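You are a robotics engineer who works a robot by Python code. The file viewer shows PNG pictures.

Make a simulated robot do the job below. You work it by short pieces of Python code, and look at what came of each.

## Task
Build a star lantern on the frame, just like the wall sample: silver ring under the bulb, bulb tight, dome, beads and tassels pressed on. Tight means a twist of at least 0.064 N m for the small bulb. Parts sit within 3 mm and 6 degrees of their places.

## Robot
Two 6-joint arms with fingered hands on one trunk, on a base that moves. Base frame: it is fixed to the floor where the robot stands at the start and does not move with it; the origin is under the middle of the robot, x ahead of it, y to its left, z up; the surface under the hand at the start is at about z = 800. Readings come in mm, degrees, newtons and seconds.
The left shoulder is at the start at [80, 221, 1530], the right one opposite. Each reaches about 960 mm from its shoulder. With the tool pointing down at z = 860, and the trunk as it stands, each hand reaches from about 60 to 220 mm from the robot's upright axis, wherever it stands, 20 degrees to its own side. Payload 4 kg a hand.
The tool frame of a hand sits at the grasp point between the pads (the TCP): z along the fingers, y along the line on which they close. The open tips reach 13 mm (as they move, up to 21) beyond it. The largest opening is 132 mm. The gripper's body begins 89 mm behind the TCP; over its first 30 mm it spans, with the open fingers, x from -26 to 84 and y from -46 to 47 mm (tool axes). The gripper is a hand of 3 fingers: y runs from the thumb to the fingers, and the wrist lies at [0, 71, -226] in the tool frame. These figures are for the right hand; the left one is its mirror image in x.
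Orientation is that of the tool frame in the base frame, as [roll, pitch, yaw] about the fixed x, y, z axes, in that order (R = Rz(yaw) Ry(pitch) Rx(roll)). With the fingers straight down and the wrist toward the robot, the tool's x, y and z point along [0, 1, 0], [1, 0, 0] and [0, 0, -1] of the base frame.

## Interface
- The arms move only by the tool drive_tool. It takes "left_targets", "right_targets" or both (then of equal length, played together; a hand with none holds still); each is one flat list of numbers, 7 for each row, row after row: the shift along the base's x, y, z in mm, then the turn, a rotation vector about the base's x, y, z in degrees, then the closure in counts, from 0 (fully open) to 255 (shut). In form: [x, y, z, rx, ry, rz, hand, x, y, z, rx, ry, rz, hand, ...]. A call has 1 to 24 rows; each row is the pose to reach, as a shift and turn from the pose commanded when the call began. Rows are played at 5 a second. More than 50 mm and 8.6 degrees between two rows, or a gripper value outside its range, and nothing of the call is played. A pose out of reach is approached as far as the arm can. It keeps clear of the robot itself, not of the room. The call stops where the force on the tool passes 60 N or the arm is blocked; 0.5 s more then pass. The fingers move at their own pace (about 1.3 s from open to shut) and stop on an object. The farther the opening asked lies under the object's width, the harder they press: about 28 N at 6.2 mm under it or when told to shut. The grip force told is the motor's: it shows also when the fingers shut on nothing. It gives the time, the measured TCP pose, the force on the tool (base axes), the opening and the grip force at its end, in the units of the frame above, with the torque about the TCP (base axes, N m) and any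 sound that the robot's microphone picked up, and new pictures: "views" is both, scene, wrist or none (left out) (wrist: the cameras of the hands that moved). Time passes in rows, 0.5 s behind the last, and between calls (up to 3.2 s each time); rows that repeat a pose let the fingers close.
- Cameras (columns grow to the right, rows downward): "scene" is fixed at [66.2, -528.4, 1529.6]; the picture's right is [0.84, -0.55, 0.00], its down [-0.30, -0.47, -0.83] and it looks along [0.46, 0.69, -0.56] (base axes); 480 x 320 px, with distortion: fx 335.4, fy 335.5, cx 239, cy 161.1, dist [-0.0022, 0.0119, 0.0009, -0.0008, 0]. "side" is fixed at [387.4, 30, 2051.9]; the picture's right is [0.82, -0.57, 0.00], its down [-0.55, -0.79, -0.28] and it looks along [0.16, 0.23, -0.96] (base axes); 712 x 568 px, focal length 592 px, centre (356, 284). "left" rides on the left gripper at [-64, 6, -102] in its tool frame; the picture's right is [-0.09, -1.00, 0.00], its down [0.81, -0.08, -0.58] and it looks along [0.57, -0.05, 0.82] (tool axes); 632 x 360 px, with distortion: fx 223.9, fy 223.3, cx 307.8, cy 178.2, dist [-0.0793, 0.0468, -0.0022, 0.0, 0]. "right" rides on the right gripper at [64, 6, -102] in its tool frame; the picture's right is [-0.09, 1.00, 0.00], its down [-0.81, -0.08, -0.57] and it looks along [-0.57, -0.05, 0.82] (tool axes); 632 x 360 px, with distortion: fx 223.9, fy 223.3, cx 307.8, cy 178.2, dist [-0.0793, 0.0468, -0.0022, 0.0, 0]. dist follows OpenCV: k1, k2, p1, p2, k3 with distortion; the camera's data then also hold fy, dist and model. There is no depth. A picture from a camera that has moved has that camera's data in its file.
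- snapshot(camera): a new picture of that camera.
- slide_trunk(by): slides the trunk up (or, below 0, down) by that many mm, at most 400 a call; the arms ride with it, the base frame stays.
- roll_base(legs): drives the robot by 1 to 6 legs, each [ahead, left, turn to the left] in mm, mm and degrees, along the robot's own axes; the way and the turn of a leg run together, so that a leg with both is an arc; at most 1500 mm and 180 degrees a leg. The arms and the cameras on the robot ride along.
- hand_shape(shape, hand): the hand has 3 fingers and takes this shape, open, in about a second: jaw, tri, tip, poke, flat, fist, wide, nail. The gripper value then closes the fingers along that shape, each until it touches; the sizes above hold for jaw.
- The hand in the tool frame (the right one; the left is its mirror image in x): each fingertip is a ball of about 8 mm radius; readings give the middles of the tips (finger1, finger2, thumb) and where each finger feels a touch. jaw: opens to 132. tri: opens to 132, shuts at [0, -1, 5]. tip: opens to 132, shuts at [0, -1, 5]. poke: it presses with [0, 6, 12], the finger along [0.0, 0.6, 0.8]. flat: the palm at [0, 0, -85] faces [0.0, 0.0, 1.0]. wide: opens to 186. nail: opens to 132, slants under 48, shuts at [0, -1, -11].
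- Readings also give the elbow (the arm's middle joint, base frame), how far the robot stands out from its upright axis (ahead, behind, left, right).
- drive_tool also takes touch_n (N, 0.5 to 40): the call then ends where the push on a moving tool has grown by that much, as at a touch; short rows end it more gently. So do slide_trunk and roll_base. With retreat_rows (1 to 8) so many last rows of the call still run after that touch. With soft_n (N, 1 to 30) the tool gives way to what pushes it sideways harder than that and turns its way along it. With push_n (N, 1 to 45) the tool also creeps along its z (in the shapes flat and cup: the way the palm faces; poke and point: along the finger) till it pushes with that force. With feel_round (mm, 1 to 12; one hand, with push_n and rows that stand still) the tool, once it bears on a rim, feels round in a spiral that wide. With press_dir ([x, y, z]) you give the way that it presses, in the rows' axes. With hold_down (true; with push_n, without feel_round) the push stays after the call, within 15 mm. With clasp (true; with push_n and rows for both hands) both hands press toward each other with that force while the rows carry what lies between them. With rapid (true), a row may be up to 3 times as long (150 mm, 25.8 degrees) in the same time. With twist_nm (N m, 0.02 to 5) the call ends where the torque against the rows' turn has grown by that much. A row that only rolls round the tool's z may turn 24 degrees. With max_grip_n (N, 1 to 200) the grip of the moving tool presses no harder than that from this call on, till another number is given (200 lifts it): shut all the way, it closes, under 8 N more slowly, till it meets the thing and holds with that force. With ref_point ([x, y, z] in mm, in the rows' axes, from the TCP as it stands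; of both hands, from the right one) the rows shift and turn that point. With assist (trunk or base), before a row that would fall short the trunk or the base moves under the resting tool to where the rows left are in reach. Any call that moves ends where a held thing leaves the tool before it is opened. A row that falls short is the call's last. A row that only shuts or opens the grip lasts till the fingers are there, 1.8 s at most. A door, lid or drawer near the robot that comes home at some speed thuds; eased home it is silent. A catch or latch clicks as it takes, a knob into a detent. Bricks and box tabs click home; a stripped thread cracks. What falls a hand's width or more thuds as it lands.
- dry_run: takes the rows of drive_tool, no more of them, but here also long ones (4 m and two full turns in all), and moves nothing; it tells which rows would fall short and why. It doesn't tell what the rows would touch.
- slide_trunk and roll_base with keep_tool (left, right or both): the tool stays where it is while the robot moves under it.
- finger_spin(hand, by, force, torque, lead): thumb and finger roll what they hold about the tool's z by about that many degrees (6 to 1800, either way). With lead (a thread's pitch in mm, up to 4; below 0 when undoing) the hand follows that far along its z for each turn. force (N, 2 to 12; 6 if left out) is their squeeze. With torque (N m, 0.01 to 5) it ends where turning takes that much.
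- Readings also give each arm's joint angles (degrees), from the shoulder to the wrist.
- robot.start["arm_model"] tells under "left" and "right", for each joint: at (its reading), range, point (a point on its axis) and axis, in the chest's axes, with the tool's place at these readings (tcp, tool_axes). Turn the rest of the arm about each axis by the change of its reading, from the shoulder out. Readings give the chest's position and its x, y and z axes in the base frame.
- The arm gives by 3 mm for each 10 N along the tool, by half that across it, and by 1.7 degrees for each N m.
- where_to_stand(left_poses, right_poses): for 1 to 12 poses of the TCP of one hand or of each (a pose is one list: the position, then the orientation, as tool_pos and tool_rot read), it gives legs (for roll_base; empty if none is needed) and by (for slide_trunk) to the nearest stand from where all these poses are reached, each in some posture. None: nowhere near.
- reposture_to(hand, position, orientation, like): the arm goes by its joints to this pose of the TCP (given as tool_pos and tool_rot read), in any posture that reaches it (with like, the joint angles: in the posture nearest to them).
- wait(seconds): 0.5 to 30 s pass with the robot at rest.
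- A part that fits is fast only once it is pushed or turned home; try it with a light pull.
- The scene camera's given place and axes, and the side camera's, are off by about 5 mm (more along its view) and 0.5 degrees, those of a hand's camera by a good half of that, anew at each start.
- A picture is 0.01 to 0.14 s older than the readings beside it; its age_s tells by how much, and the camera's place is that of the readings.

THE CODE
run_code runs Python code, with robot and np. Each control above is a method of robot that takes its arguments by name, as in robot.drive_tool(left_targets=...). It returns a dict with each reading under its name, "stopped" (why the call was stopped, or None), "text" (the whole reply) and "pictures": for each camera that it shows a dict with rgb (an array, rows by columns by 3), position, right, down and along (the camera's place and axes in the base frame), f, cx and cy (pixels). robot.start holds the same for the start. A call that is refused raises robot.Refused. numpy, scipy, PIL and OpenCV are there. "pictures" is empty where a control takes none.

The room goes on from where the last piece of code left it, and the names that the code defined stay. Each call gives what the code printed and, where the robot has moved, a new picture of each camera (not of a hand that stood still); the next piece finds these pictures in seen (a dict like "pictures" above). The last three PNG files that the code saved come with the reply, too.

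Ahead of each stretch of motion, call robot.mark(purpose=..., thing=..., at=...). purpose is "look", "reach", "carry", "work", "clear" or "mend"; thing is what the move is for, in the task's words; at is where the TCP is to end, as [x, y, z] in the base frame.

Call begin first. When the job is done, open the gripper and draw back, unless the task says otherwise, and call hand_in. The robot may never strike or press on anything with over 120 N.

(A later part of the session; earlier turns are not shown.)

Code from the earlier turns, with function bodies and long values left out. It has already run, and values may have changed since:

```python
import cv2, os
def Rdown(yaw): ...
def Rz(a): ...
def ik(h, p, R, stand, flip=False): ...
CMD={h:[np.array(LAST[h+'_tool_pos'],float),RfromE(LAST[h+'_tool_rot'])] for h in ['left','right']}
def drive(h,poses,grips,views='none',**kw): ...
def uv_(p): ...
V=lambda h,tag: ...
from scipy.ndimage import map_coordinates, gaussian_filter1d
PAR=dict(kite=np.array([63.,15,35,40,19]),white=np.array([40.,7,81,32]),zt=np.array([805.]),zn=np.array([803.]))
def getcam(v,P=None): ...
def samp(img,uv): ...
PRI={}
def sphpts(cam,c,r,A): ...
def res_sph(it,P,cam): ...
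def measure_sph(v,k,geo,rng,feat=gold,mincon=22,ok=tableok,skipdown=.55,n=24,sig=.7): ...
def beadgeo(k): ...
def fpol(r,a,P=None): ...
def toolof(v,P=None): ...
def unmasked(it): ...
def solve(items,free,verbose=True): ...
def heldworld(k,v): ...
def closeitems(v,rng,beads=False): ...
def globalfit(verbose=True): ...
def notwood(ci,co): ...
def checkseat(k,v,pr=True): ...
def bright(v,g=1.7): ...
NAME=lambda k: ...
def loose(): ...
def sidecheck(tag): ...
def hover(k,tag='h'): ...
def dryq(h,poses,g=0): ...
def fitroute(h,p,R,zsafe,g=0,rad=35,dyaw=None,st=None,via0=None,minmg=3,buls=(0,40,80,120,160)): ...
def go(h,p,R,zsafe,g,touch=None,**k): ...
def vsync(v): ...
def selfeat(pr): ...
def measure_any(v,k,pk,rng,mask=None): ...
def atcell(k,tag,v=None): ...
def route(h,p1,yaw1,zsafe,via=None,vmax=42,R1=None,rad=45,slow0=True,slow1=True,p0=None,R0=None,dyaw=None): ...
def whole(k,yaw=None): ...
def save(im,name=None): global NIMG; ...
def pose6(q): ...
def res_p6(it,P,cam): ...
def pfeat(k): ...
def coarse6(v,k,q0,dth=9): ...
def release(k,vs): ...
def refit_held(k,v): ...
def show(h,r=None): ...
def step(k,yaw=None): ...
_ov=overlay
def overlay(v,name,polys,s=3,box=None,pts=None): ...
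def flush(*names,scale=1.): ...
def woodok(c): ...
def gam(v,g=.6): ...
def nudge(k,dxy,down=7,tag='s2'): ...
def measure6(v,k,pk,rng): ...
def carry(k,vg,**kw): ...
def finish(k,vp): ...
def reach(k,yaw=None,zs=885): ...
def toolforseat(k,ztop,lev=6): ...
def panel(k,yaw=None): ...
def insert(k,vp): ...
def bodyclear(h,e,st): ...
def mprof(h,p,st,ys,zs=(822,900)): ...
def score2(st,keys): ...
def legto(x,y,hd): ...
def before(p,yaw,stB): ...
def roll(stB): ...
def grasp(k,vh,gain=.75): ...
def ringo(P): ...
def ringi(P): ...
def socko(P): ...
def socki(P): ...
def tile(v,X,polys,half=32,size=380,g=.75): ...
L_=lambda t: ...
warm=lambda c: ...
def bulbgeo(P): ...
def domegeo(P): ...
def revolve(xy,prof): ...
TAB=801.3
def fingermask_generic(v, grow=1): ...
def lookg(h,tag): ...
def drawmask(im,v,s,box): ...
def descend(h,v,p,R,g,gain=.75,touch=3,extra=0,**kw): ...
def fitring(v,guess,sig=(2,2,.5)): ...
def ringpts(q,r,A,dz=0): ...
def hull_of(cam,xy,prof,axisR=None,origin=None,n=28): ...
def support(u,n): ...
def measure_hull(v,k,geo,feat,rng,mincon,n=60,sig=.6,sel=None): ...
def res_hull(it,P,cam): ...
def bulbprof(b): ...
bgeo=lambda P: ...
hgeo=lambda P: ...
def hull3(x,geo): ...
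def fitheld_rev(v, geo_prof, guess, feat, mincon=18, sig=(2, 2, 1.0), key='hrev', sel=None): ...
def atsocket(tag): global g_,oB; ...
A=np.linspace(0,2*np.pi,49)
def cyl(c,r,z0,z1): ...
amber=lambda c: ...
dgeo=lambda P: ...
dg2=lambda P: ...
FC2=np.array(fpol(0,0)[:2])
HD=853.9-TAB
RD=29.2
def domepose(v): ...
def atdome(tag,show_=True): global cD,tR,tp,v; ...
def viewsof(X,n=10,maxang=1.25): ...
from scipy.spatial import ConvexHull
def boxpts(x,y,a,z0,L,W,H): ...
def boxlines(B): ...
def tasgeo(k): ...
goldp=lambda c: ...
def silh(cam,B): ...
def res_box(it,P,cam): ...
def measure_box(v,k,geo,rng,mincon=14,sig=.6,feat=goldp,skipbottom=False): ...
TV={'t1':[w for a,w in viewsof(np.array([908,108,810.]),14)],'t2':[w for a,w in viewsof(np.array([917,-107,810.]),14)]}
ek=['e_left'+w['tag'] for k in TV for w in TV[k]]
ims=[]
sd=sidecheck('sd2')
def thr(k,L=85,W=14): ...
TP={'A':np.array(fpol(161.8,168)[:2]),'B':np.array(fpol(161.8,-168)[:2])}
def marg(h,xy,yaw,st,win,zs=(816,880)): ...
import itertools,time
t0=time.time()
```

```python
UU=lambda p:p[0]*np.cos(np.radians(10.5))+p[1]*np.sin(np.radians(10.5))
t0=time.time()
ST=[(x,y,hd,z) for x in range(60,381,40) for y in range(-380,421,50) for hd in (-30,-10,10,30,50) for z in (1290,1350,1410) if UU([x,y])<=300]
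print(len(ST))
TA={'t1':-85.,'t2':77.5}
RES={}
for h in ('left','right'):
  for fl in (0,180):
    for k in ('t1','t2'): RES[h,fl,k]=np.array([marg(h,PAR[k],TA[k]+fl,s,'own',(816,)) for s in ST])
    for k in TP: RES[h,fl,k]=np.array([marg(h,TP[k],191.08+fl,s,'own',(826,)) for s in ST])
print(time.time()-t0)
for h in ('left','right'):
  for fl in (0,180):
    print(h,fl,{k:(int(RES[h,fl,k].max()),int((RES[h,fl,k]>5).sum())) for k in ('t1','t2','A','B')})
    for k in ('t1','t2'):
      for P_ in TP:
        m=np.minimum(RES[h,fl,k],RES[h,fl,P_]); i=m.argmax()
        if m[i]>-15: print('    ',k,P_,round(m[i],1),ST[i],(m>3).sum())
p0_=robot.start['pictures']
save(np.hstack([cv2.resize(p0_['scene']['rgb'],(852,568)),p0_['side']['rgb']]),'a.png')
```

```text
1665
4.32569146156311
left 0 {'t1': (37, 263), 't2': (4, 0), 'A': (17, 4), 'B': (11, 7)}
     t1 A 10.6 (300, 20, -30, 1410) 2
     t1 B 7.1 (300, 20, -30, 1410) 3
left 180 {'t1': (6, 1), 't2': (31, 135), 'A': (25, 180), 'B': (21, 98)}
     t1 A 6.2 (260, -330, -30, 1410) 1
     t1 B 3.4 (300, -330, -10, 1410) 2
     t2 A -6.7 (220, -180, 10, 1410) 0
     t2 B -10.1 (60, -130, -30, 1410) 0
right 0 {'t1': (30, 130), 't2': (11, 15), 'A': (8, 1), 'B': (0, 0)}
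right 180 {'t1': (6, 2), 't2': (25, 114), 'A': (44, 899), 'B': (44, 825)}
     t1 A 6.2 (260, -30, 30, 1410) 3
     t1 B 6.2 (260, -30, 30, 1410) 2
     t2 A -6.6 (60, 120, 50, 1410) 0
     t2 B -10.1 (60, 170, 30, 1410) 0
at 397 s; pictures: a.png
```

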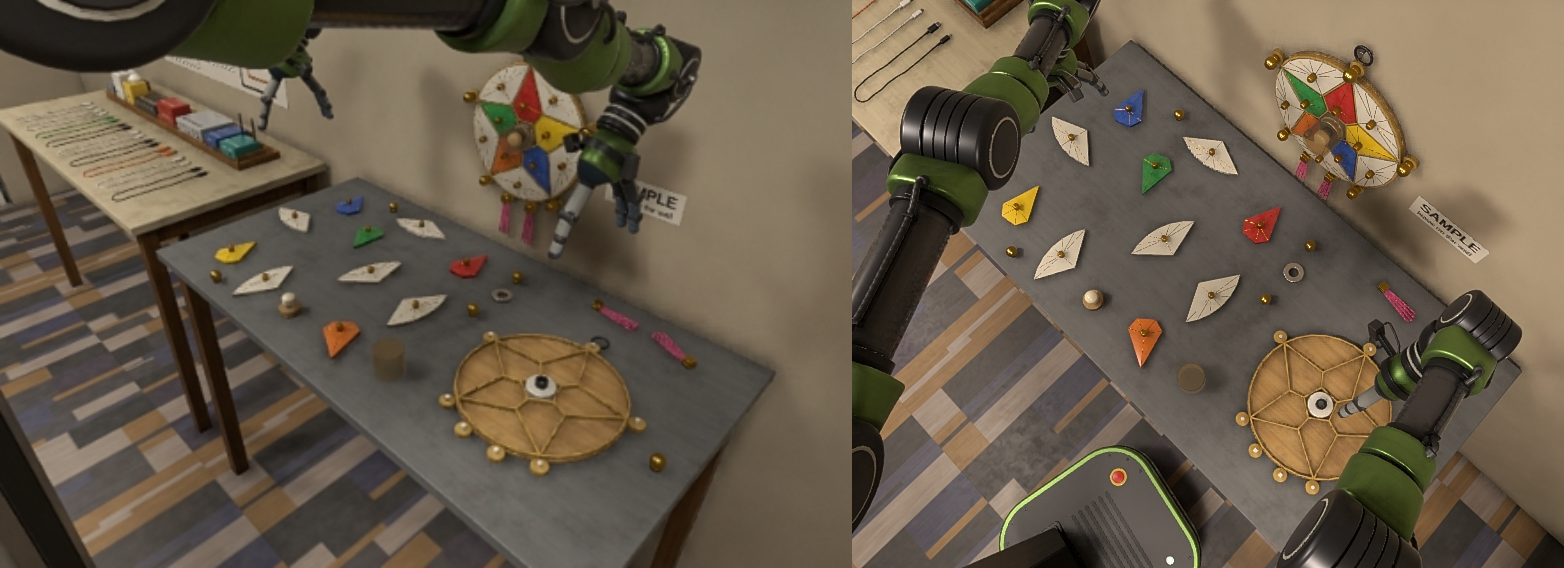

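```python
t0=time.time()
S3=[(x,y,hd) for x in range(60,341,30) for y in range(-300,301,40) for hd in (-40,-30,-20,-10,0,10,20,30) if UU([x,y])<=310]
ZS=(1270,1340,1410,1480,1560)
def best(h,xy,yaw,win,z0): 
    M=np.array([[marg(h,xy,yaw,(*s,z),win,(z0,)) for z in ZS] for s in S3]); return M
RES={}
for h,win in (('left','own'),('right','other'),('right','own')):
  for fl in (0,180):
    for k in ('t1','t2'): RES[h,win,fl,k]=best(h,PAR[k],TA[k]+fl,win,816)
    for k in TP: RES[h,win,fl,k]=best(h,TP[k],191.08+fl,win,826)
    print(h,win,fl,{k:(int(RES[h,win,fl,k].max()),int((RES[h,win,fl,k].max(1)>5).sum())) for k in ('t1','t2','A','B')})
    for k in ('t1','t2'):
      for P_ in TP:
        a=RES[h,win,fl,k]; b=RES[h,win,fl,P_]; m=np.minimum(a.max(1),b.max(1))
        for i in np.argsort(-m)[:3]:
          if m[i]>-3: print('    ',k,P_,round(m[i],1),S3[i],np.round(a[i]).astype(int),np.round(b[i]).astype(int),(m>3).sum())
print(time.time()-t0)
```

```text
left own 0 {'t1': (41, 421), 't2': (14, 21), 'A': (33, 19), 'B': (31, 23)}
     t1 A 24.0 (300, 60, -30) [11 14 17 22 30] [-2  9 14 17 24] 21
     t1 A 22.6 (300, 60, -40) [ 7 10 12 16 23] [-4  7 19 28 33] 21
     t1 A 21.4 (270, 60, -40) [ 6  9 11 15 21] [-5  6 13 17 23] 21
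     t1 B 22.6 (300, 60, -40) [ 7 10 12 16 23] [ 2 12 15 19 26] 14
     t1 B 14.5 (300, 20, -30) [ 6  8 11 14 20] [ 1  5  7 10 14] 14
     t1 B 13.2 (300, 60, -30) [11 14 17 22 30] [ 2  4  6  9 13] 14
left own 180 {'t1': (15, 34), 't2': (34, 274), 'A': (32, 672), 'B': (27, 618)}
     t1 A 8.7 (270, -140, -20) [-33 -22 -10   9 -56] [-36 -23 -12  -2  10] 17
     t1 A 8.6 (240, -100, -30) [-33 -22 -10   9 -56] [-37 -25 -13  -3   9] 17
     t1 A 7.6 (330, -260, -10) [-32 -22  -9   8 -52] [-9  1 10 17 24] 17
     t1 B 9.8 (240, -180, -40) [-31 -21  -8  10 -57] [-29 -17  -7   3  14] 21
     t1 B 9.6 (300, -260, -20) [-31 -21  -8  10 -56] [-25 -14  -4   5  16] 21
     t1 B 8.5 (270, -220, -30) [-32 -21  -9   8 -54] [-28 -16  -6   4  14] 21
     t2 A 13.1 (240, 220, -20) [  14  -26  -57  -93 -139] [-41 -31 -19  -7  13] 202
     t2 A 10.2 (270, 180, -10) [  19  -17  -49  -85 -132] [-42 -32 -20  -8  10] 202
     t2 A 9.4 (180, 220, -30) [  13  -27  -58  -94 -140] [-42 -32 -20  -8   9] 202
     t2 B 13.9 (270, 100, 0) [  24   12  -35  -72 -120] [-41 -30 -19  -6  14] 189
     t2 B 13.4 (300, 60, 20) [  14  -26  -57  -93 -139] [-39 -29 -18  -6  13] 189
     t2 B 13.1 (210, 180, -30) [  25   23  -15  -53 -101] [-41 -30 -19  -7  13] 189
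right other 0 {'t1': (41, 327), 't2': (6, 3), 'A': (41, 859), 'B': (43, 942)}
     t1 A 18.8 (240, 140, 20) [ 3  5  7 10 19] [-18  -8   2  11  21] 332
     t1 A 18.6 (150, 60, 30) [  7   9  13  19 -41] [-21 -11  -1   8  19] 332
     t1 A 18.2 (210, 100, 30) [ 4  6  8 12 18] [-21 -10   0   9  19] 332
     t1 B 23.6 (270, 100, 20) [ 8 11 14 18 24] [-13  -3   6  14  24] 317
     t1 B 22.9 (210, 60, 20) [ 11  14  17  23 -29] [-16  -6   4  13  23] 317
     t1 B 22.4 (270, 100, 0) [ 11  14  17  22 -36] [-15  -5   4  13  23] 317
     t2 A 6.5 (270, 180, 30) [-34 -23 -11   6 -52] [-10   0   8  14  21] 2
     t2 A 3.4 (270, 220, 10) [-26 -15   3 -45 -94] [-7  4 16 22 28] 2
     t2 A 2.8 (240, 220, 20) [-26 -14   5 -47 -96] [-8 -1 -1  1  3] 2
     t2 B 5.1 (270, 220, 30) [-32 -21  -8   5 -61] [-7  1  3  5  6] 1
     t2 B 2.8 (240, 260, 30) [-26 -14   3 -44 -93] [-4  7 11 12 12] 1
     t2 B -2.2 (270, 180, 30) [-34 -23 -11   6 -52] [-9 -4 -4 -3 -2] 1
right other 180 {'t1': (8, 3), 't2': (46, 515), 'A': (-10, 0), 'B': (-11, 0)}
right own 0 {'t1': (15, 13), 't2': (15, 40), 'A': (-10, 0), 'B': (-10, 0)}
right own 180 {'t1': (9, 8), 't2': (18, 21), 'A': (49, 1020), 'B': (49, 1015)}
     t1 A 8.1 (300, 20, 30) [-30 -20  -8   8 -50] [-9  3 12 17 23] 7
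     t1 A 6.6 (300, -20, 20) [-21 -10   7 -45 -94] [-4  6 18 28 33] 7
     t1 A 5.3 (300, -100, 30) [-18  -8   5 -48 -97] [ 0  8 11 14 19] 7
     t1 B 6.6 (300, -20, 20) [-21 -10   7 -45 -94] [-8  4 16 20 26] 7
     t1 B 6.2 (270, 100, 30) [-33 -22 -10   6 -49] [-33 -20  -9   1   8] 7
     t1 B 5.6 (240, 180, 30) [-33 -22  -9   9 -58] [-42 -29 -18  -7   6] 7
     t2 A 7.2 (240, 220, 30) [ 0  1  2  4 10] [-40 -27 -16  -5   7] 18
     t2 A 7.0 (150, 260, 30) [  1   2   4   9 -51] [-38 -27 -16  -5   7] 18
     t2 A 6.4 (120, 300, 20) [  1   2   6 -46 -95] [-34 -24 -14  -4   9] 18
     t2 B 6.4 (120, 300, 20) [  1   2   6 -46 -95] [-37 -28 -17  -7   7] 19
     t2 B 6.1 (90, 300, 30) [   4    6  -18  -56 -104] [-38 -29 -18  -7   6] 19
     t2 B 5.3 (150, 300, 20) [  1   3   5 -23 -74] [-40 -30 -19  -8   5] 19
23.023187398910522
at 397 s; pictures: none, as the robot has not moved
```

```python
t0=time.time()
S4=[(x,y,hd) for x in range(180,361,20) for y in range(-20,201,20) for hd in (-50,-45,-40,-35,-30,-25,-20,-10) if UU([x,y])<=330]
ZS=(1300,1380,1440,1500,1570)
def bz(h,xy,yaw,win,z0,s): return np.array([marg(h,xy,yaw,(*s,z),win,(z0,)) for z in ZS])
out=[]
for s in S4:
    a=bz('left',PAR['t1'],-85,'own',816,s); b=bz('left',PAR['t2'],-102.5,'own',816,s)
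    if min(a.max(),b.max())<3: continue
    for P1,P2 in (('A','B'),('B','A')):
        c=bz('left',TP[P1],191.08,'own',826,s); d=bz('left',TP[P2],11.08,'own',826,s)
        out.append((min(a.max(),b.max(),c.max(),d.max()),s,P1,P2,a,b,c,d))
out.sort(key=lambda o:-o[0])
for o in out[:12]: print(round(o[0],1),o[1:4],*[np.round(x).astype(int) for x in o[4:]])
print(time.time()-t0)
```

```text
-10.3 ((280, 200, -30), 'A', 'B') [28 33 38 37 21] [ 31  27  13 -37 -82] [ 1  3  5  7 10] [-50 -50 -50 -50 -10]
-11.8 ((260, 200, -30), 'A', 'B') [27 32 37 34 15] [ 30  23 -13 -48 -92] [-2 -1  0  1  4] [-50 -50 -50 -50 -12]
-13.8 ((240, 200, -30), 'A', 'B') [26 32 37 30  5] [  30   18  -24  -59 -102] [-6 -5 -5 -4 -3] [-50 -50 -50 -50 -14]
-17.4 ((300, 180, -20), 'A', 'B') [28 34 39 35 17] [ 32  23 -12 -47 -92] [0 1 3 4 8] [-50 -50 -50 -50 -17]
-19.1 ((280, 180, -20), 'A', 'B') [27 33 38 31  9] [  31   18  -24  -58 -102] [-4 -3 -2 -1  1] [-50 -50 -50 -50 -19]
-21.4 ((260, 180, -20), 'A', 'B') [ 27  32  38  27 -18] [  27   10  -35  -69 -112] [-7 -7 -6 -6 -6] [-50 -50 -50 -50 -21]
-21.9 ((280, 200, -25), 'A', 'B') [29 34 39 33 14] [ 32  20 -19 -53 -97] [-1  0  2  3  6] [-50 -50 -50 -50 -22]
-23.3 ((300, 160, -10), 'A', 'B') [ 27  33  38  28 -16] [  27   12  -34  -68 -111] [-6 -5 -5 -4 -3] [-50 -50 -50 -50 -23]
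-23.8 ((260, 200, -25), 'A', 'B') [ 28  33  39  30 -11] [  29   14  -30  -64 -107] [-4 -4 -3 -2 -1] [-50 -50 -50 -50 -24]
-26.2 ((240, 200, -25), 'A', 'B') [ 27  33  37  26 -23] [  24  -12  -42  -75 -118] [-8 -7 -7 -7 -7] [-50 -50 -50 -50 -26]
-33.2 ((280, 200, -20), 'A', 'B') [ 30  35  39  29 -14] [  27    9  -36  -70 -113] [-3 -2 -1  0  2] [-50 -50 -50 -50 -33]
-35.4 ((260, 200, -20), 'A', 'B') [ 29  35  36  25 -25] [  22  -18  -48  -81 -123] [-6 -6 -6 -5 -5] [-50 -50 -50 -50 -35]
4.920835256576538
at 397 s; pictures: none, as the robot has not moved
```

```python
rows=[]
for a in (0,72,144,-144,-72,168,-168):
    X=np.r_[fpol(161.8,a)[:2],815]; L=viewsof(X,3,1.1)
    rows.append(np.vstack([tile(w,X,cyl(X,3.5,811.4,819.5)+cyl(X,13.8,811.4,811.4)[:1],half=22,size=270) for d,w in L]))
save(np.hstack(rows),'a.png')
rows=[]
for a in (0,72,144,-144,-72,168,-168):
    X=np.r_[fpol(161.8,a)[:2],815]; L=viewsof(X,3,1.1)
    rows.append(np.vstack([tile(w,X,[],half=22,size=270) for d,w in L]))
save(np.hstack(rows),'b.png')
```

```text
at 397 s; pictures: a.png, b.png
```

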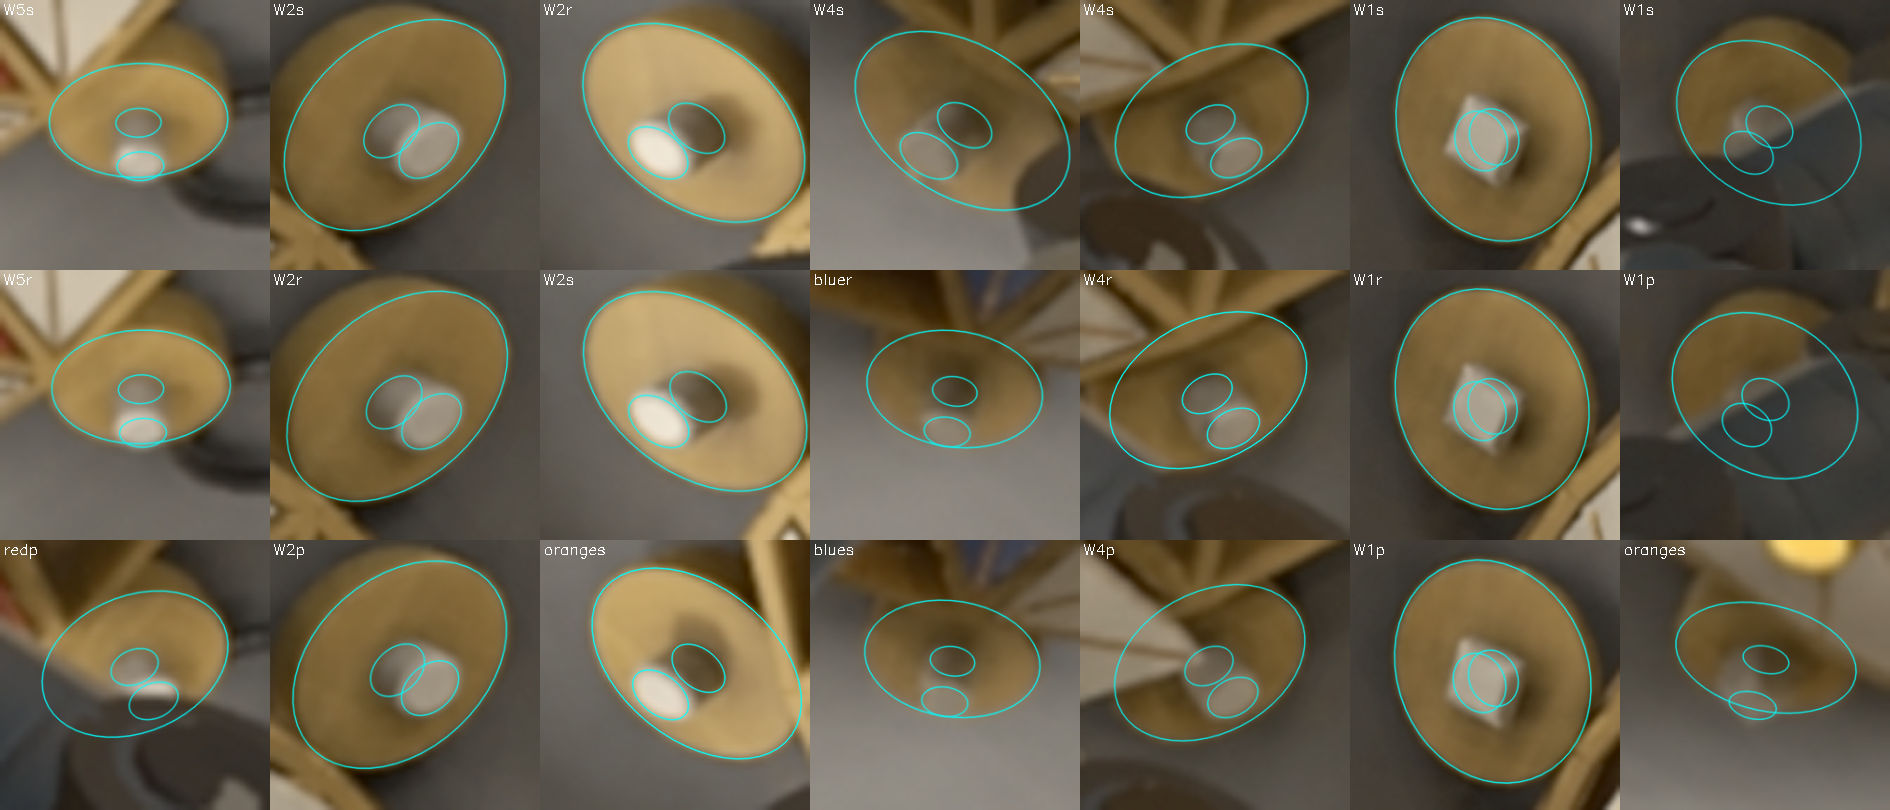

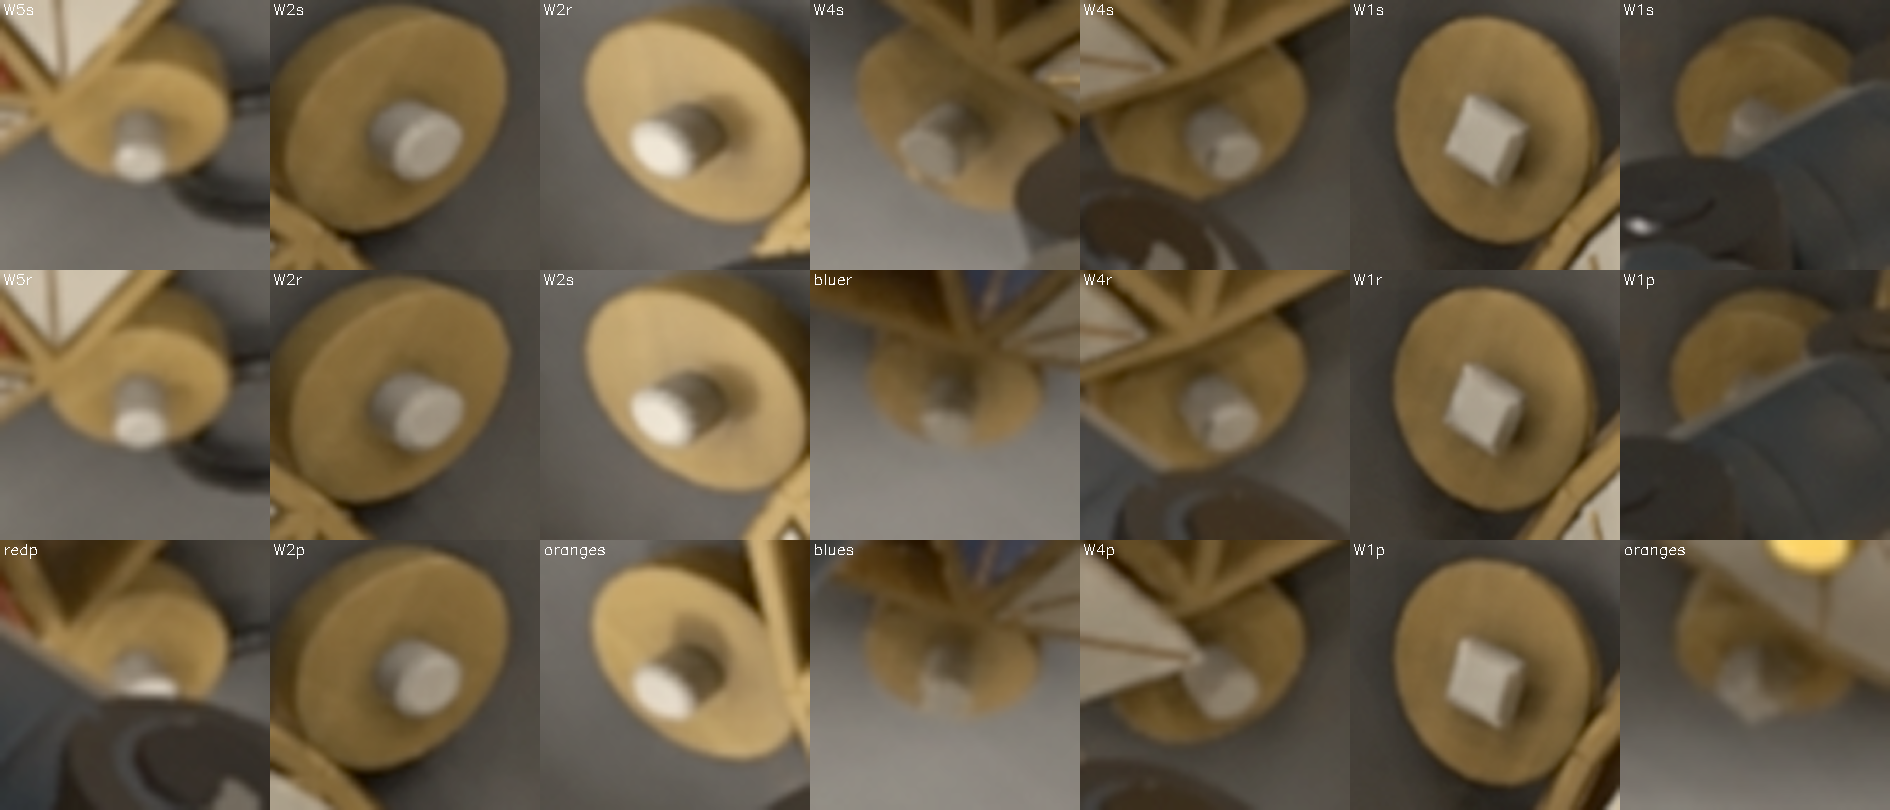

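```python
BR=PAR['bead'][1]; BZ=PAR['bead'][0]
def fitsph(v,guess,sig,key='hb',skipdown=.55,ok=None,mincon=20,feat=goldp):
    PAR[key]=np.array(guess,float); PRI[key]=(PAR[key].copy(),np.array(sig,float)); g=lambda P:(P[key],BR)
    for rng in (6,3,2):
        m=unmasked(measure_sph(v,key,g,rng,feat=feat,mincon=mincon,ok=ok,skipdown=skipdown,n=40)); solve([m],[key],False)
    tp,tR=toolof(v); o=tR.T@(PAR[key]-tp); print('bead',np.round(PAR[key],2),'in tool',np.round(o,2),len(m['uv']),'res',np.round(np.std(res_sph(m,PAR,getcam(v)))*.7,2)); v['m']=m; return o
def showsph(v,name='a.png',extra=[],half=30):
    cam=getcam(v); c=PAR['hb']; u=cam.proj(c)[0]; hh=int(half*224/np.linalg.norm(c-cam.p)); b=(int(u[0]-hh),max(0,int(u[1]-hh)),int(u[0]+hh),max(0,int(u[1]-hh))+2*hh); s=max(2,600//(2*hh))
    save(np.hstack([_ov(gam(v,.75),None,[],s,b),_ov(gam(v,.75),None,[sphpts(cam,c,BR,A)[0]]+cyl(c,8,c[2]-14.9,c[2]-14.9)[:1]+extra,s,b,v['m']['uv'])]),name)
p,R=CMD['left']
robot.mark(purpose='clear',thing='dome',at=list(p+[0,0,40]))
r=drive('left',[(p-[0,0,.8],R),(p+[0,0,3],R),(p+[0,0,20],R),(p+[0,0,40],R)],[108,105,105,105])
v=lookg('left','domer')
for rng in (4,2.5,2): it=closeitems(v,rng); it=[i for i in it if i['k']!='disc']; solve(it,['e_leftdomer'],False)
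save(np.hstack([tile(v,np.r_[FC2,840],[],half=55,size=600),tile(v,np.r_[FC2,840],cyl(FC2,RD,817,817+HD),half=55,size=600)]),'b.png')
robot.mark(purpose='reach',thing='bead',at=[*PAR['b4'],821.7])
r=go('left',np.r_[PAR['b4'],850],Rdown(-40),900,[110,130,150,160])
v=lookg('left','b4h'); o=fitsph(v,np.r_[PAR['b4'],BZ],(4,4,1.)); showsph(v)
```

```text
t 399.4 stop: - | left [644.9, -15.5, 893.2] [-180.0, 0.1, -40.3] m-c [ 1.1  1.1 -1.7] F [0.2, 0.1, -0.6] T [0.0, -0.01, -0.02] w 75.8 gf 0.0
route rows 10 margin 18.3 rapid False bulge 0
t 401.9 stop: - | left [685.4, 230.7, 850.9] [179.7, 0.2, -39.8] m-c [1.6 0.6 0.9] F [0.2, 0.2, 0.7] T [-0.04, 0.01, 0.0] w 48.9 gf 0.0
bead [683.24 230.8  818.15] in tool [-1.    1.22 33.25] 28 res 0.35
at 402 s; pictures: scene, left, side, b.png, a.png
```

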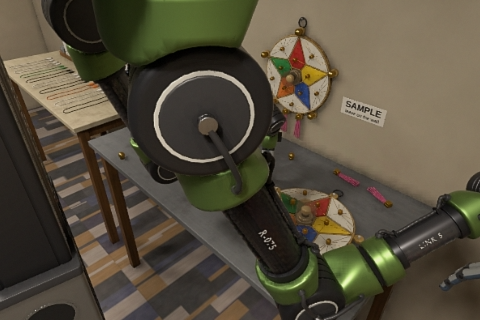

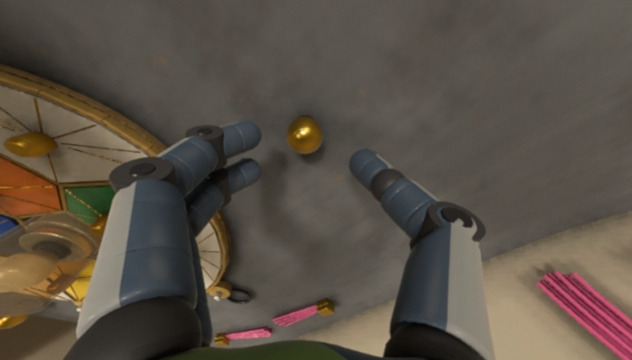

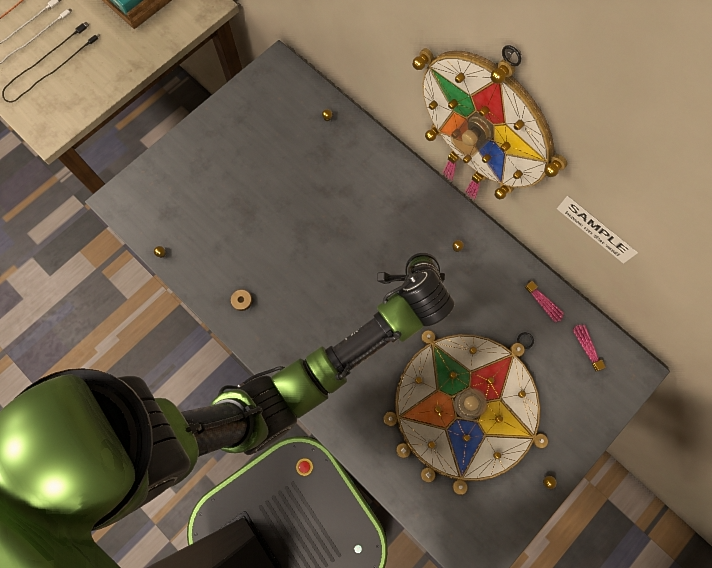

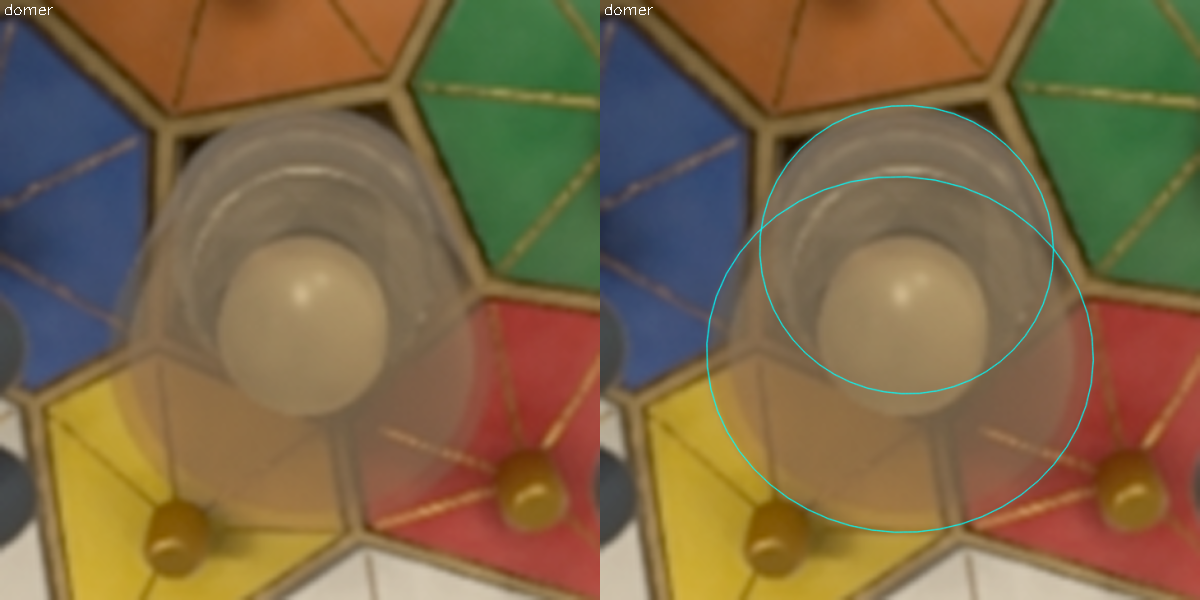

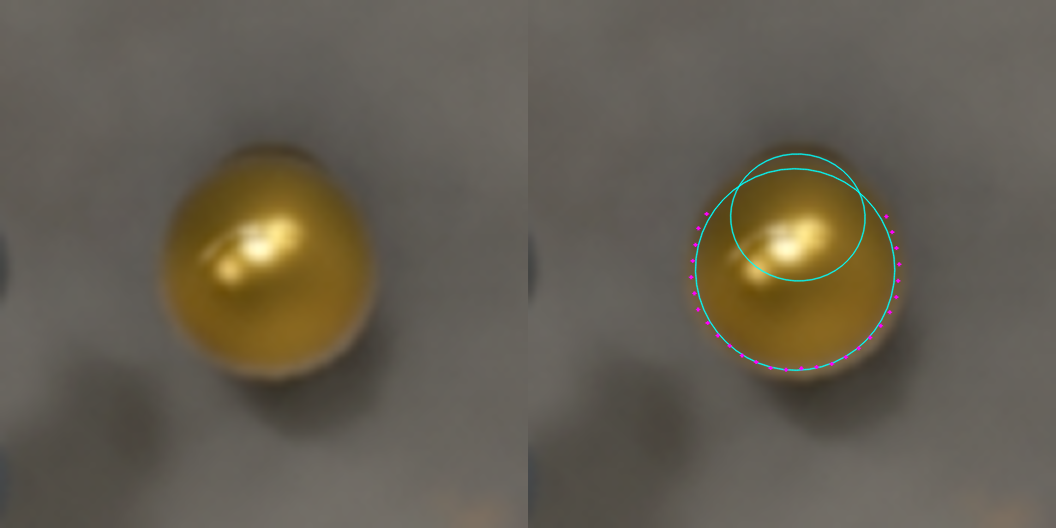

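```python
for rng in (4,2.5): it=closeitems(v,rng); it=[i for i in it if i['k']!='disc']; solve(it,['e_leftb4h'],rng==2.5)
BV={k:[w for d,w in viewsof(np.r_[PAR[k],816],8,1.0) if d<330 and w['h']=='left'] for k in ('b1','b2','b3','b4','b5')}
print({k:[w['tag'] for w in BV[k]] for k in BV})
bead0=PAR['bead'].copy(); PRI.pop('bead',None)
for rng in (3,2):
    it=[unmasked(measure_sph(w,k,beadgeo(k),rng,feat=amber,mincon=20,ok=None,skipdown=.45,n=40)) for k in BV for w in BV[k]]
    solve(it,['bead']+[k for k in BV if len(BV[k])>1],rng==2)
ims=[]
for k in ('b4','b3','b5','b1'):
    for w in BV[k][:3]:
        c,r_=beadgeo(k)(PAR); ims.append(tile(w,c,[sphpts(getcam(w),c,r_,A)[0]]+cyl(c,8,TAB,TAB)[:1],half=24,size=310))
while len(ims)<12: ims.append(ims[0]*0)
save(np.vstack([np.hstack(ims[:6]),np.hstack(ims[6:12])]),'a.png')
```

```text
e_leftb4h [-0.36 -0.76  0.42 -0.02  0.04 -0.02] +- [0.52 0.56 0.62 0.09 0.1  0.09]
rms 0.66 n 21
{'b1': [], 'b2': ['blueg', 'blueh', 'greeng', 'greenh'], 'b3': ['ringd', 'redg', 'redh', 'W4h'], 'b4': ['b4h', 'W4g', 'W4h', 'redh'], 'b5': ['W4s', 'W4r', 'W4p', 'yellowr', 'blues', 'W3s', 'W3s', 'W3r']}
bead [815.94  11.38] +- [0.11 0.04]
b2 [784.72 714.1 ] +- [0.15 0.07]
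b3 [837.47 272.98] +- [0.15 0.12]
b4 [683.75 229.62] +- [0.11 0.13]
b5 [ 681.82 -228.81] +- [0.07 0.18]
rms 0.53 n 457
at 402 s; pictures: a.png
```

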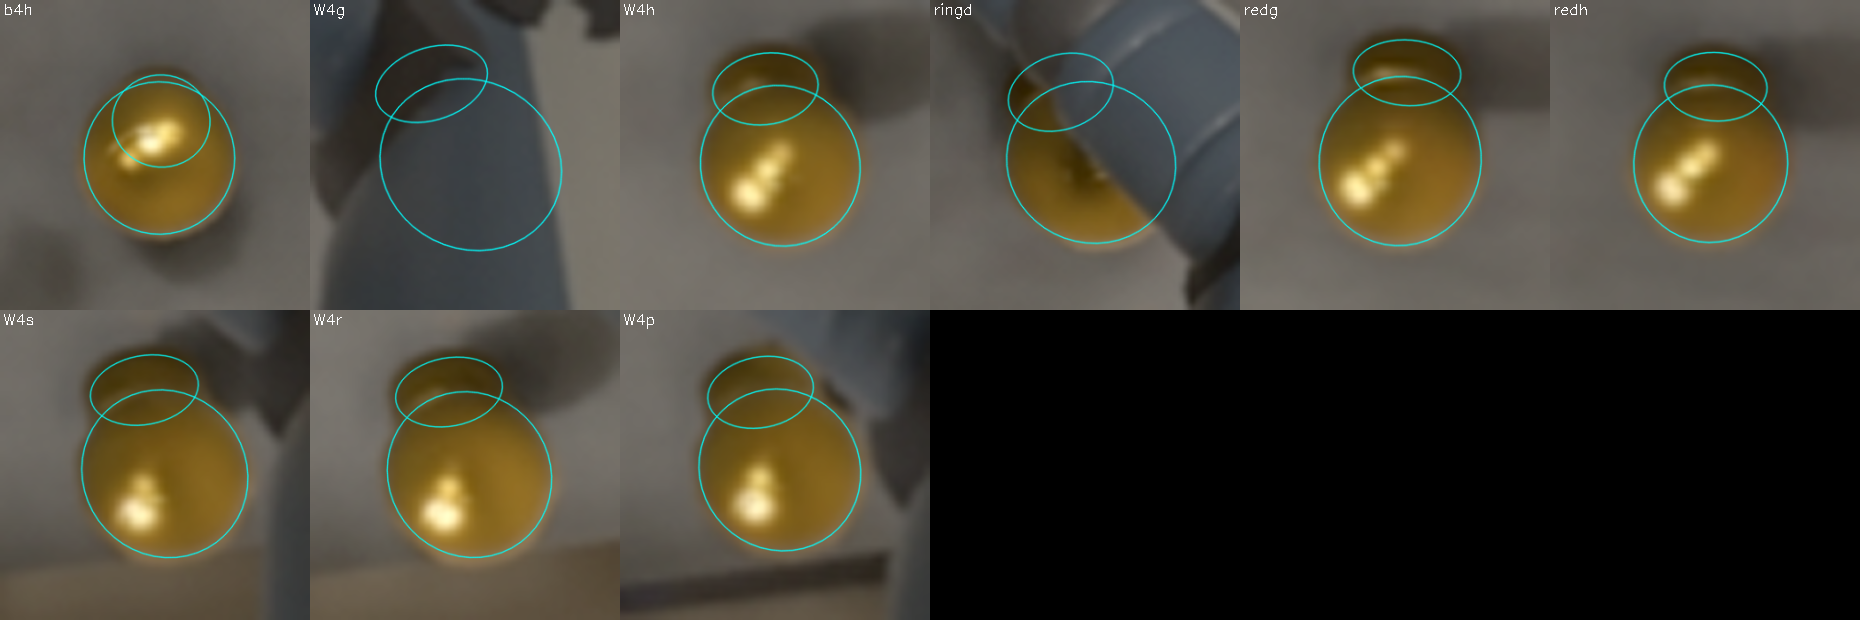

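```python
BZ=816.0
def fitsph(v,guess,sig,key='hb',skipdown=.5,ok=None,mincon=20,feat=amber,r0=11.6,rs=.3):
    global BR
    PAR[key]=np.r_[guess,r0].astype(float); PRI[key]=(PAR[key].copy(),np.r_[sig,rs]); g=lambda P:(P[key][:3],P[key][3])
    for rng in (6,3,2):
        m=unmasked(measure_sph(v,key,g,rng,feat=feat,mincon=mincon,ok=ok,skipdown=skipdown,n=48)); solve([m],[key],False)
    tp,tR=toolof(v); o=tR.T@(PAR[key][:3]-tp); BR=PAR[key][3]; print('bead',np.round(PAR[key],2),'in tool',np.round(o,2),len(m['uv']),'res',np.round(np.std(res_sph(m,PAR,getcam(v)))*.7,2)); v['m']=m; return o
def showsph(v,name='a.png',extra=[],half=30):
    cam=getcam(v); c=PAR['hb'][:3]; u=cam.proj(c)[0]; hh=int(half*224/np.linalg.norm(c-cam.p)); b=(int(u[0]-hh),max(0,int(u[1]-hh)),int(u[0]+hh),max(0,int(u[1]-hh))+2*hh); s=max(2,600//(2*hh))
    save(np.hstack([_ov(gam(v,.75),None,[],s,b),_ov(gam(v,.75),None,[sphpts(cam,c,BR,A)[0]]+cyl(c,9,c[2]-14.7,c[2]-14.7)[:1]+extra,s,b,v['m']['uv'])]),name)
o=fitsph(v,np.r_[PAR['b4'],BZ],(4,4,.3))
R=Rdown(-40); pg=PAR['hb'][:3]-R@np.array([0,2,5.5])
r=descend('left',v,pg+[0,0,.7],R,[165,170,175,175],gain=.85,touch=3)
v=lookg('left','b4d'); o=fitsph(v,PAR['hb'][:3],(3,3,.6)); showsph(v)
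```

```text
bead [683.44 229.45 816.    11.64] in tool [-0.15  1.19 35.79] 32 res 0.17
t 403.6 stop: - | left [684.4, 231.9, 820.4] [-179.8, -0.1, -40.3] m-c [-0.3  1.  -1.8] F [0.2, -0.2, -0.3] T [0.01, -0.01, 0.05] w 42.0 gf 0.0
bead [683.16 230.2  815.97  11.57] in tool [0.35 1.34 5.01] 32 res 0.13
at 404 s; pictures: scene, left, side, a.png
```

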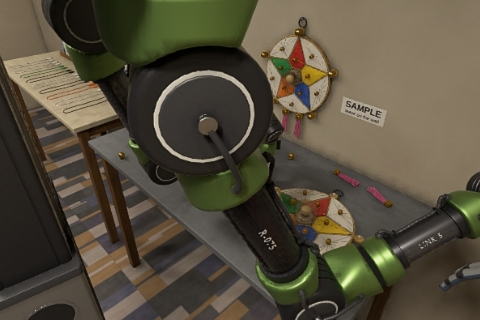

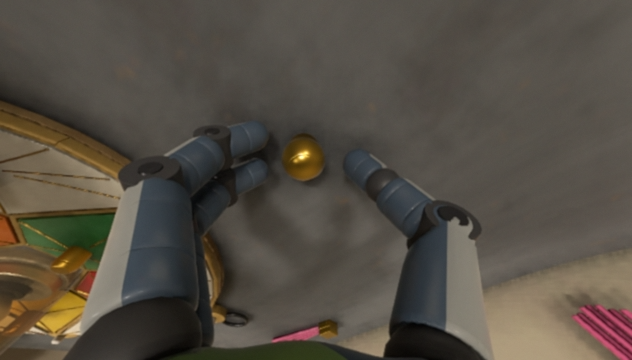

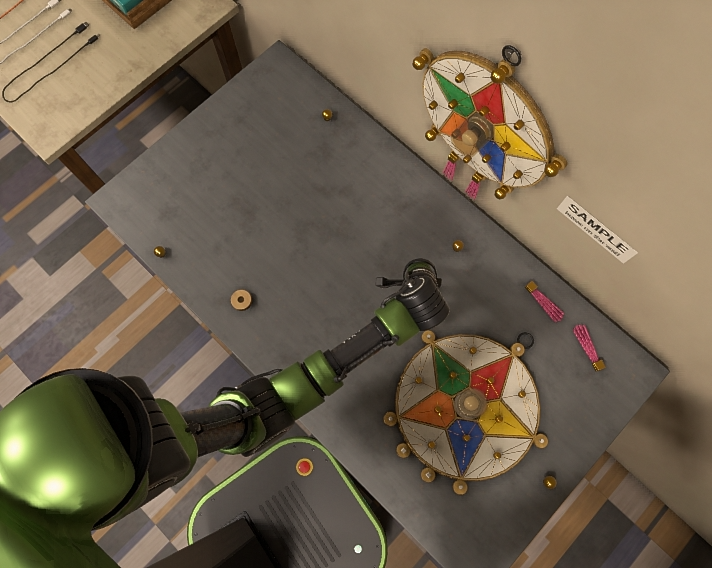

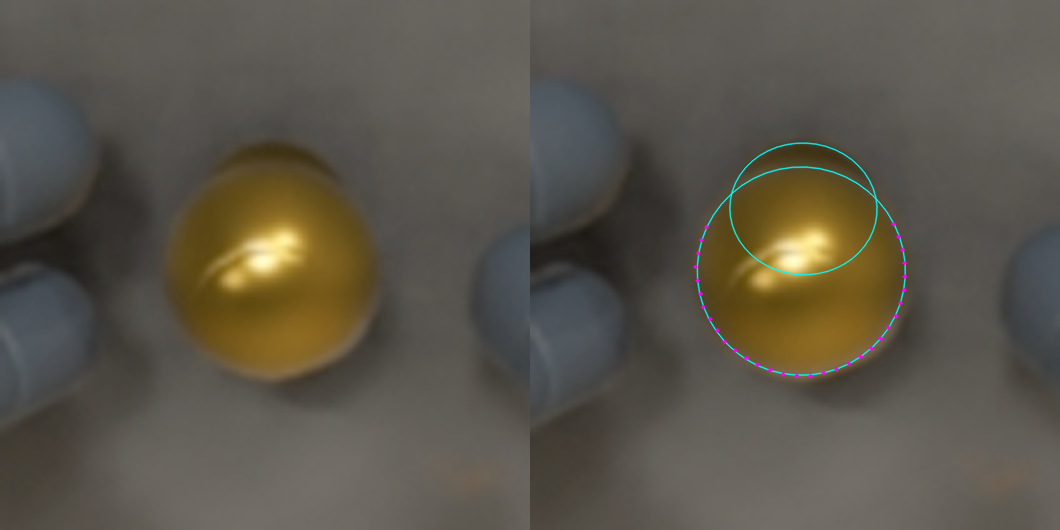

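```python
p,R=CMD['left']
r=drive('left',[(p,R)]*4,255,max_grip_n=13)
v=lookg('left','b4g'); oE=fitsph(v,PAR['hb'][:3],(3,3,.4),rs=.1,r0=11.57); showsph(v,'b.png'); print(r['left_fingertips'])
```

```text
t 405.8 stop: - | left [684.6, 232.2, 820.3] [-179.8, -0.1, -40.3] m-c [-0.1  1.3 -1.9] F [0.02, 0.08, 0.02] T [-0.02, 0.03, 0.03] w 17.6 gf 12.4
    {'left_touch': [[-8.8, 11.0, 4.6], [5.9, 12.0, 5.2], [-2.1, -11.3, 3.2]]}
bead [683.4  230.37 816.07  11.62] in tool [0.46 1.42 4.82] 15 res 0.2
[[-11.9, 15.3, 4.5], [12.0, 14.7, 4.6], [-0.3, -17.4, 3.6]]
at 406 s; pictures: scene, left, side, b.png
```

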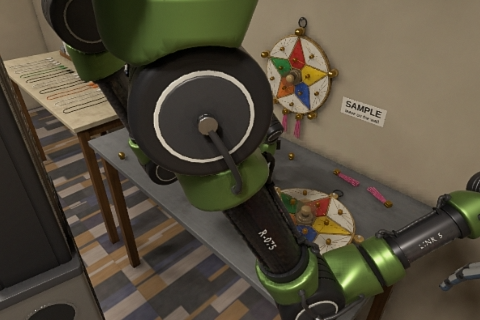

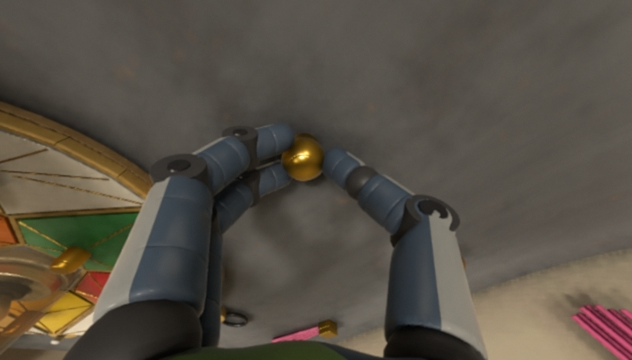

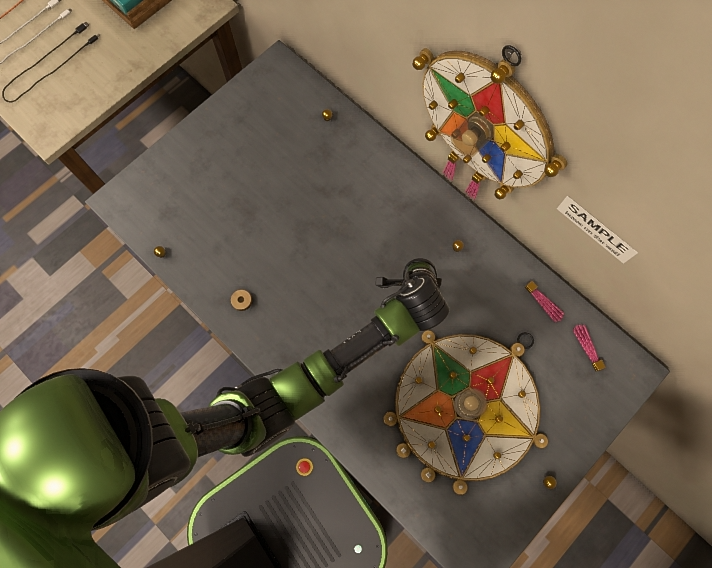

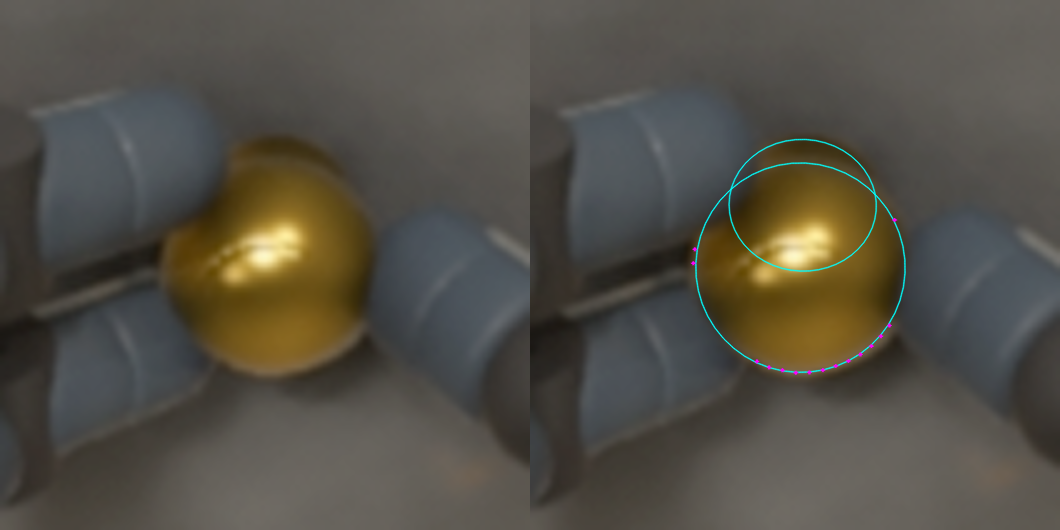

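```python
def sleeve(v,c,feat=amber,sgn=1,mincon=8,rs=9.1,span=42,name=None,rng=3,prior=None):
    # the sleeve's lower edge on the camera's side; free: sideways offset from the bead's centre (tool axes)
    tp,tR=toolof(v); cam=getcam(v); img=v['rgb'].astype(float); w=cam.p-c; a0=np.arctan2(w[1],w[0]); off=np.zeros(2) if prior is None else np.array(prior,float)
    for it_ in range(3):
        aa=a0+np.radians(np.linspace(-span,span,21)); N=np.c_[np.cos(aa),np.sin(aa),0*aa]; c2=c+tR@np.r_[off,0]-[0,0,14.7]; X=c2+rs*N
        u=cam.proj(X); T=cam.proj(X+.1*np.c_[-N[:,1],N[:,0],N[:,2]])-u; T/=np.linalg.norm(T,axis=1)[:,None]; n=np.c_[T[:,1],-T[:,0]]; n*=np.sign((n*(cam.proj(X+.3*N)-u)).sum(1))[:,None]
        ts=np.arange(-rng-3,rng+3.01,.25); J=[];d=[];pts=[]
        for i in range(len(aa)):
            f=sgn*feat(np.mean([samp(img,u[i]+ts[:,None]*n[i]+o_*T[i]) for o_ in(-.6,0,.6)],0)); g=-gaussian_filter1d(f,2.5,order=1); g[:12]=0; g[-12:]=0; j=int(g.argmax())
            if j<=12 or j>=len(ts)-13 or f[j-7]-f[j+7]<mincon: continue
            t=ts[j]+.25*.5*(g[j-1]-g[j+1])/(g[j-1]-2*g[j]+g[j+1]-1e-12); q=u[i]+t*n[i]
            if v['mask'][int(round(q[1])),int(round(q[0]))]: continue
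            J.append([(cam.proj(X[i]+tR[:,k])[0]-u[i])@n[i] for k in(0,1)]); d.append(t); pts.append(q)
        if len(d)<4: print('sleeve: too few'); return off,[]
        J=np.array(J); d=np.array(d); W=np.ones(len(d))
        for _ in range(4):
            dx=np.linalg.solve((J.T*W)@J+np.eye(2)*.02,(J.T*W)@d); W=1/(1+((d-J@dx)/.3)**2)
        off=off+dx; rng=1.5
    print('sleeve off',np.round(off,2),len(d),'res',np.round(np.std(d-J@dx),2)); return off,np.array(pts)
bright_=lambda c:c.mean(-1)
cg=PAR['hb'][:3].copy(); vd=V('left','b4d'); cd=np.array([683.16,230.2,815.97])
ims=[]
for w,c in ((vd,cd),(v,cg)):
    off,pts=sleeve(w,c); sleeve(w,c,lambda c:c[...,2],-1)
    u=getcam(w).proj(c)[0]; b=(int(u[0]-30),int(u[1]-34),int(u[0]+30),int(u[1]+10)); ims.append(_ov(gam(w,.6),None,cyl(c+toolof(w)[1]@np.r_[off,0],9.1,c[2]-14.7,0)[:1],12,b,pts))
save(np.hstack(ims),'a.png')
```

```text
sleeve off [-0.03 -0.13] 21 res 0.13
sleeve off [-0.   -0.03] 21 res 0.04
sleeve off [-0.42 -0.72] 19 res 0.09
sleeve off [-0.34 -0.64] 19 res 0.08
at 406 s; pictures: a.png
```

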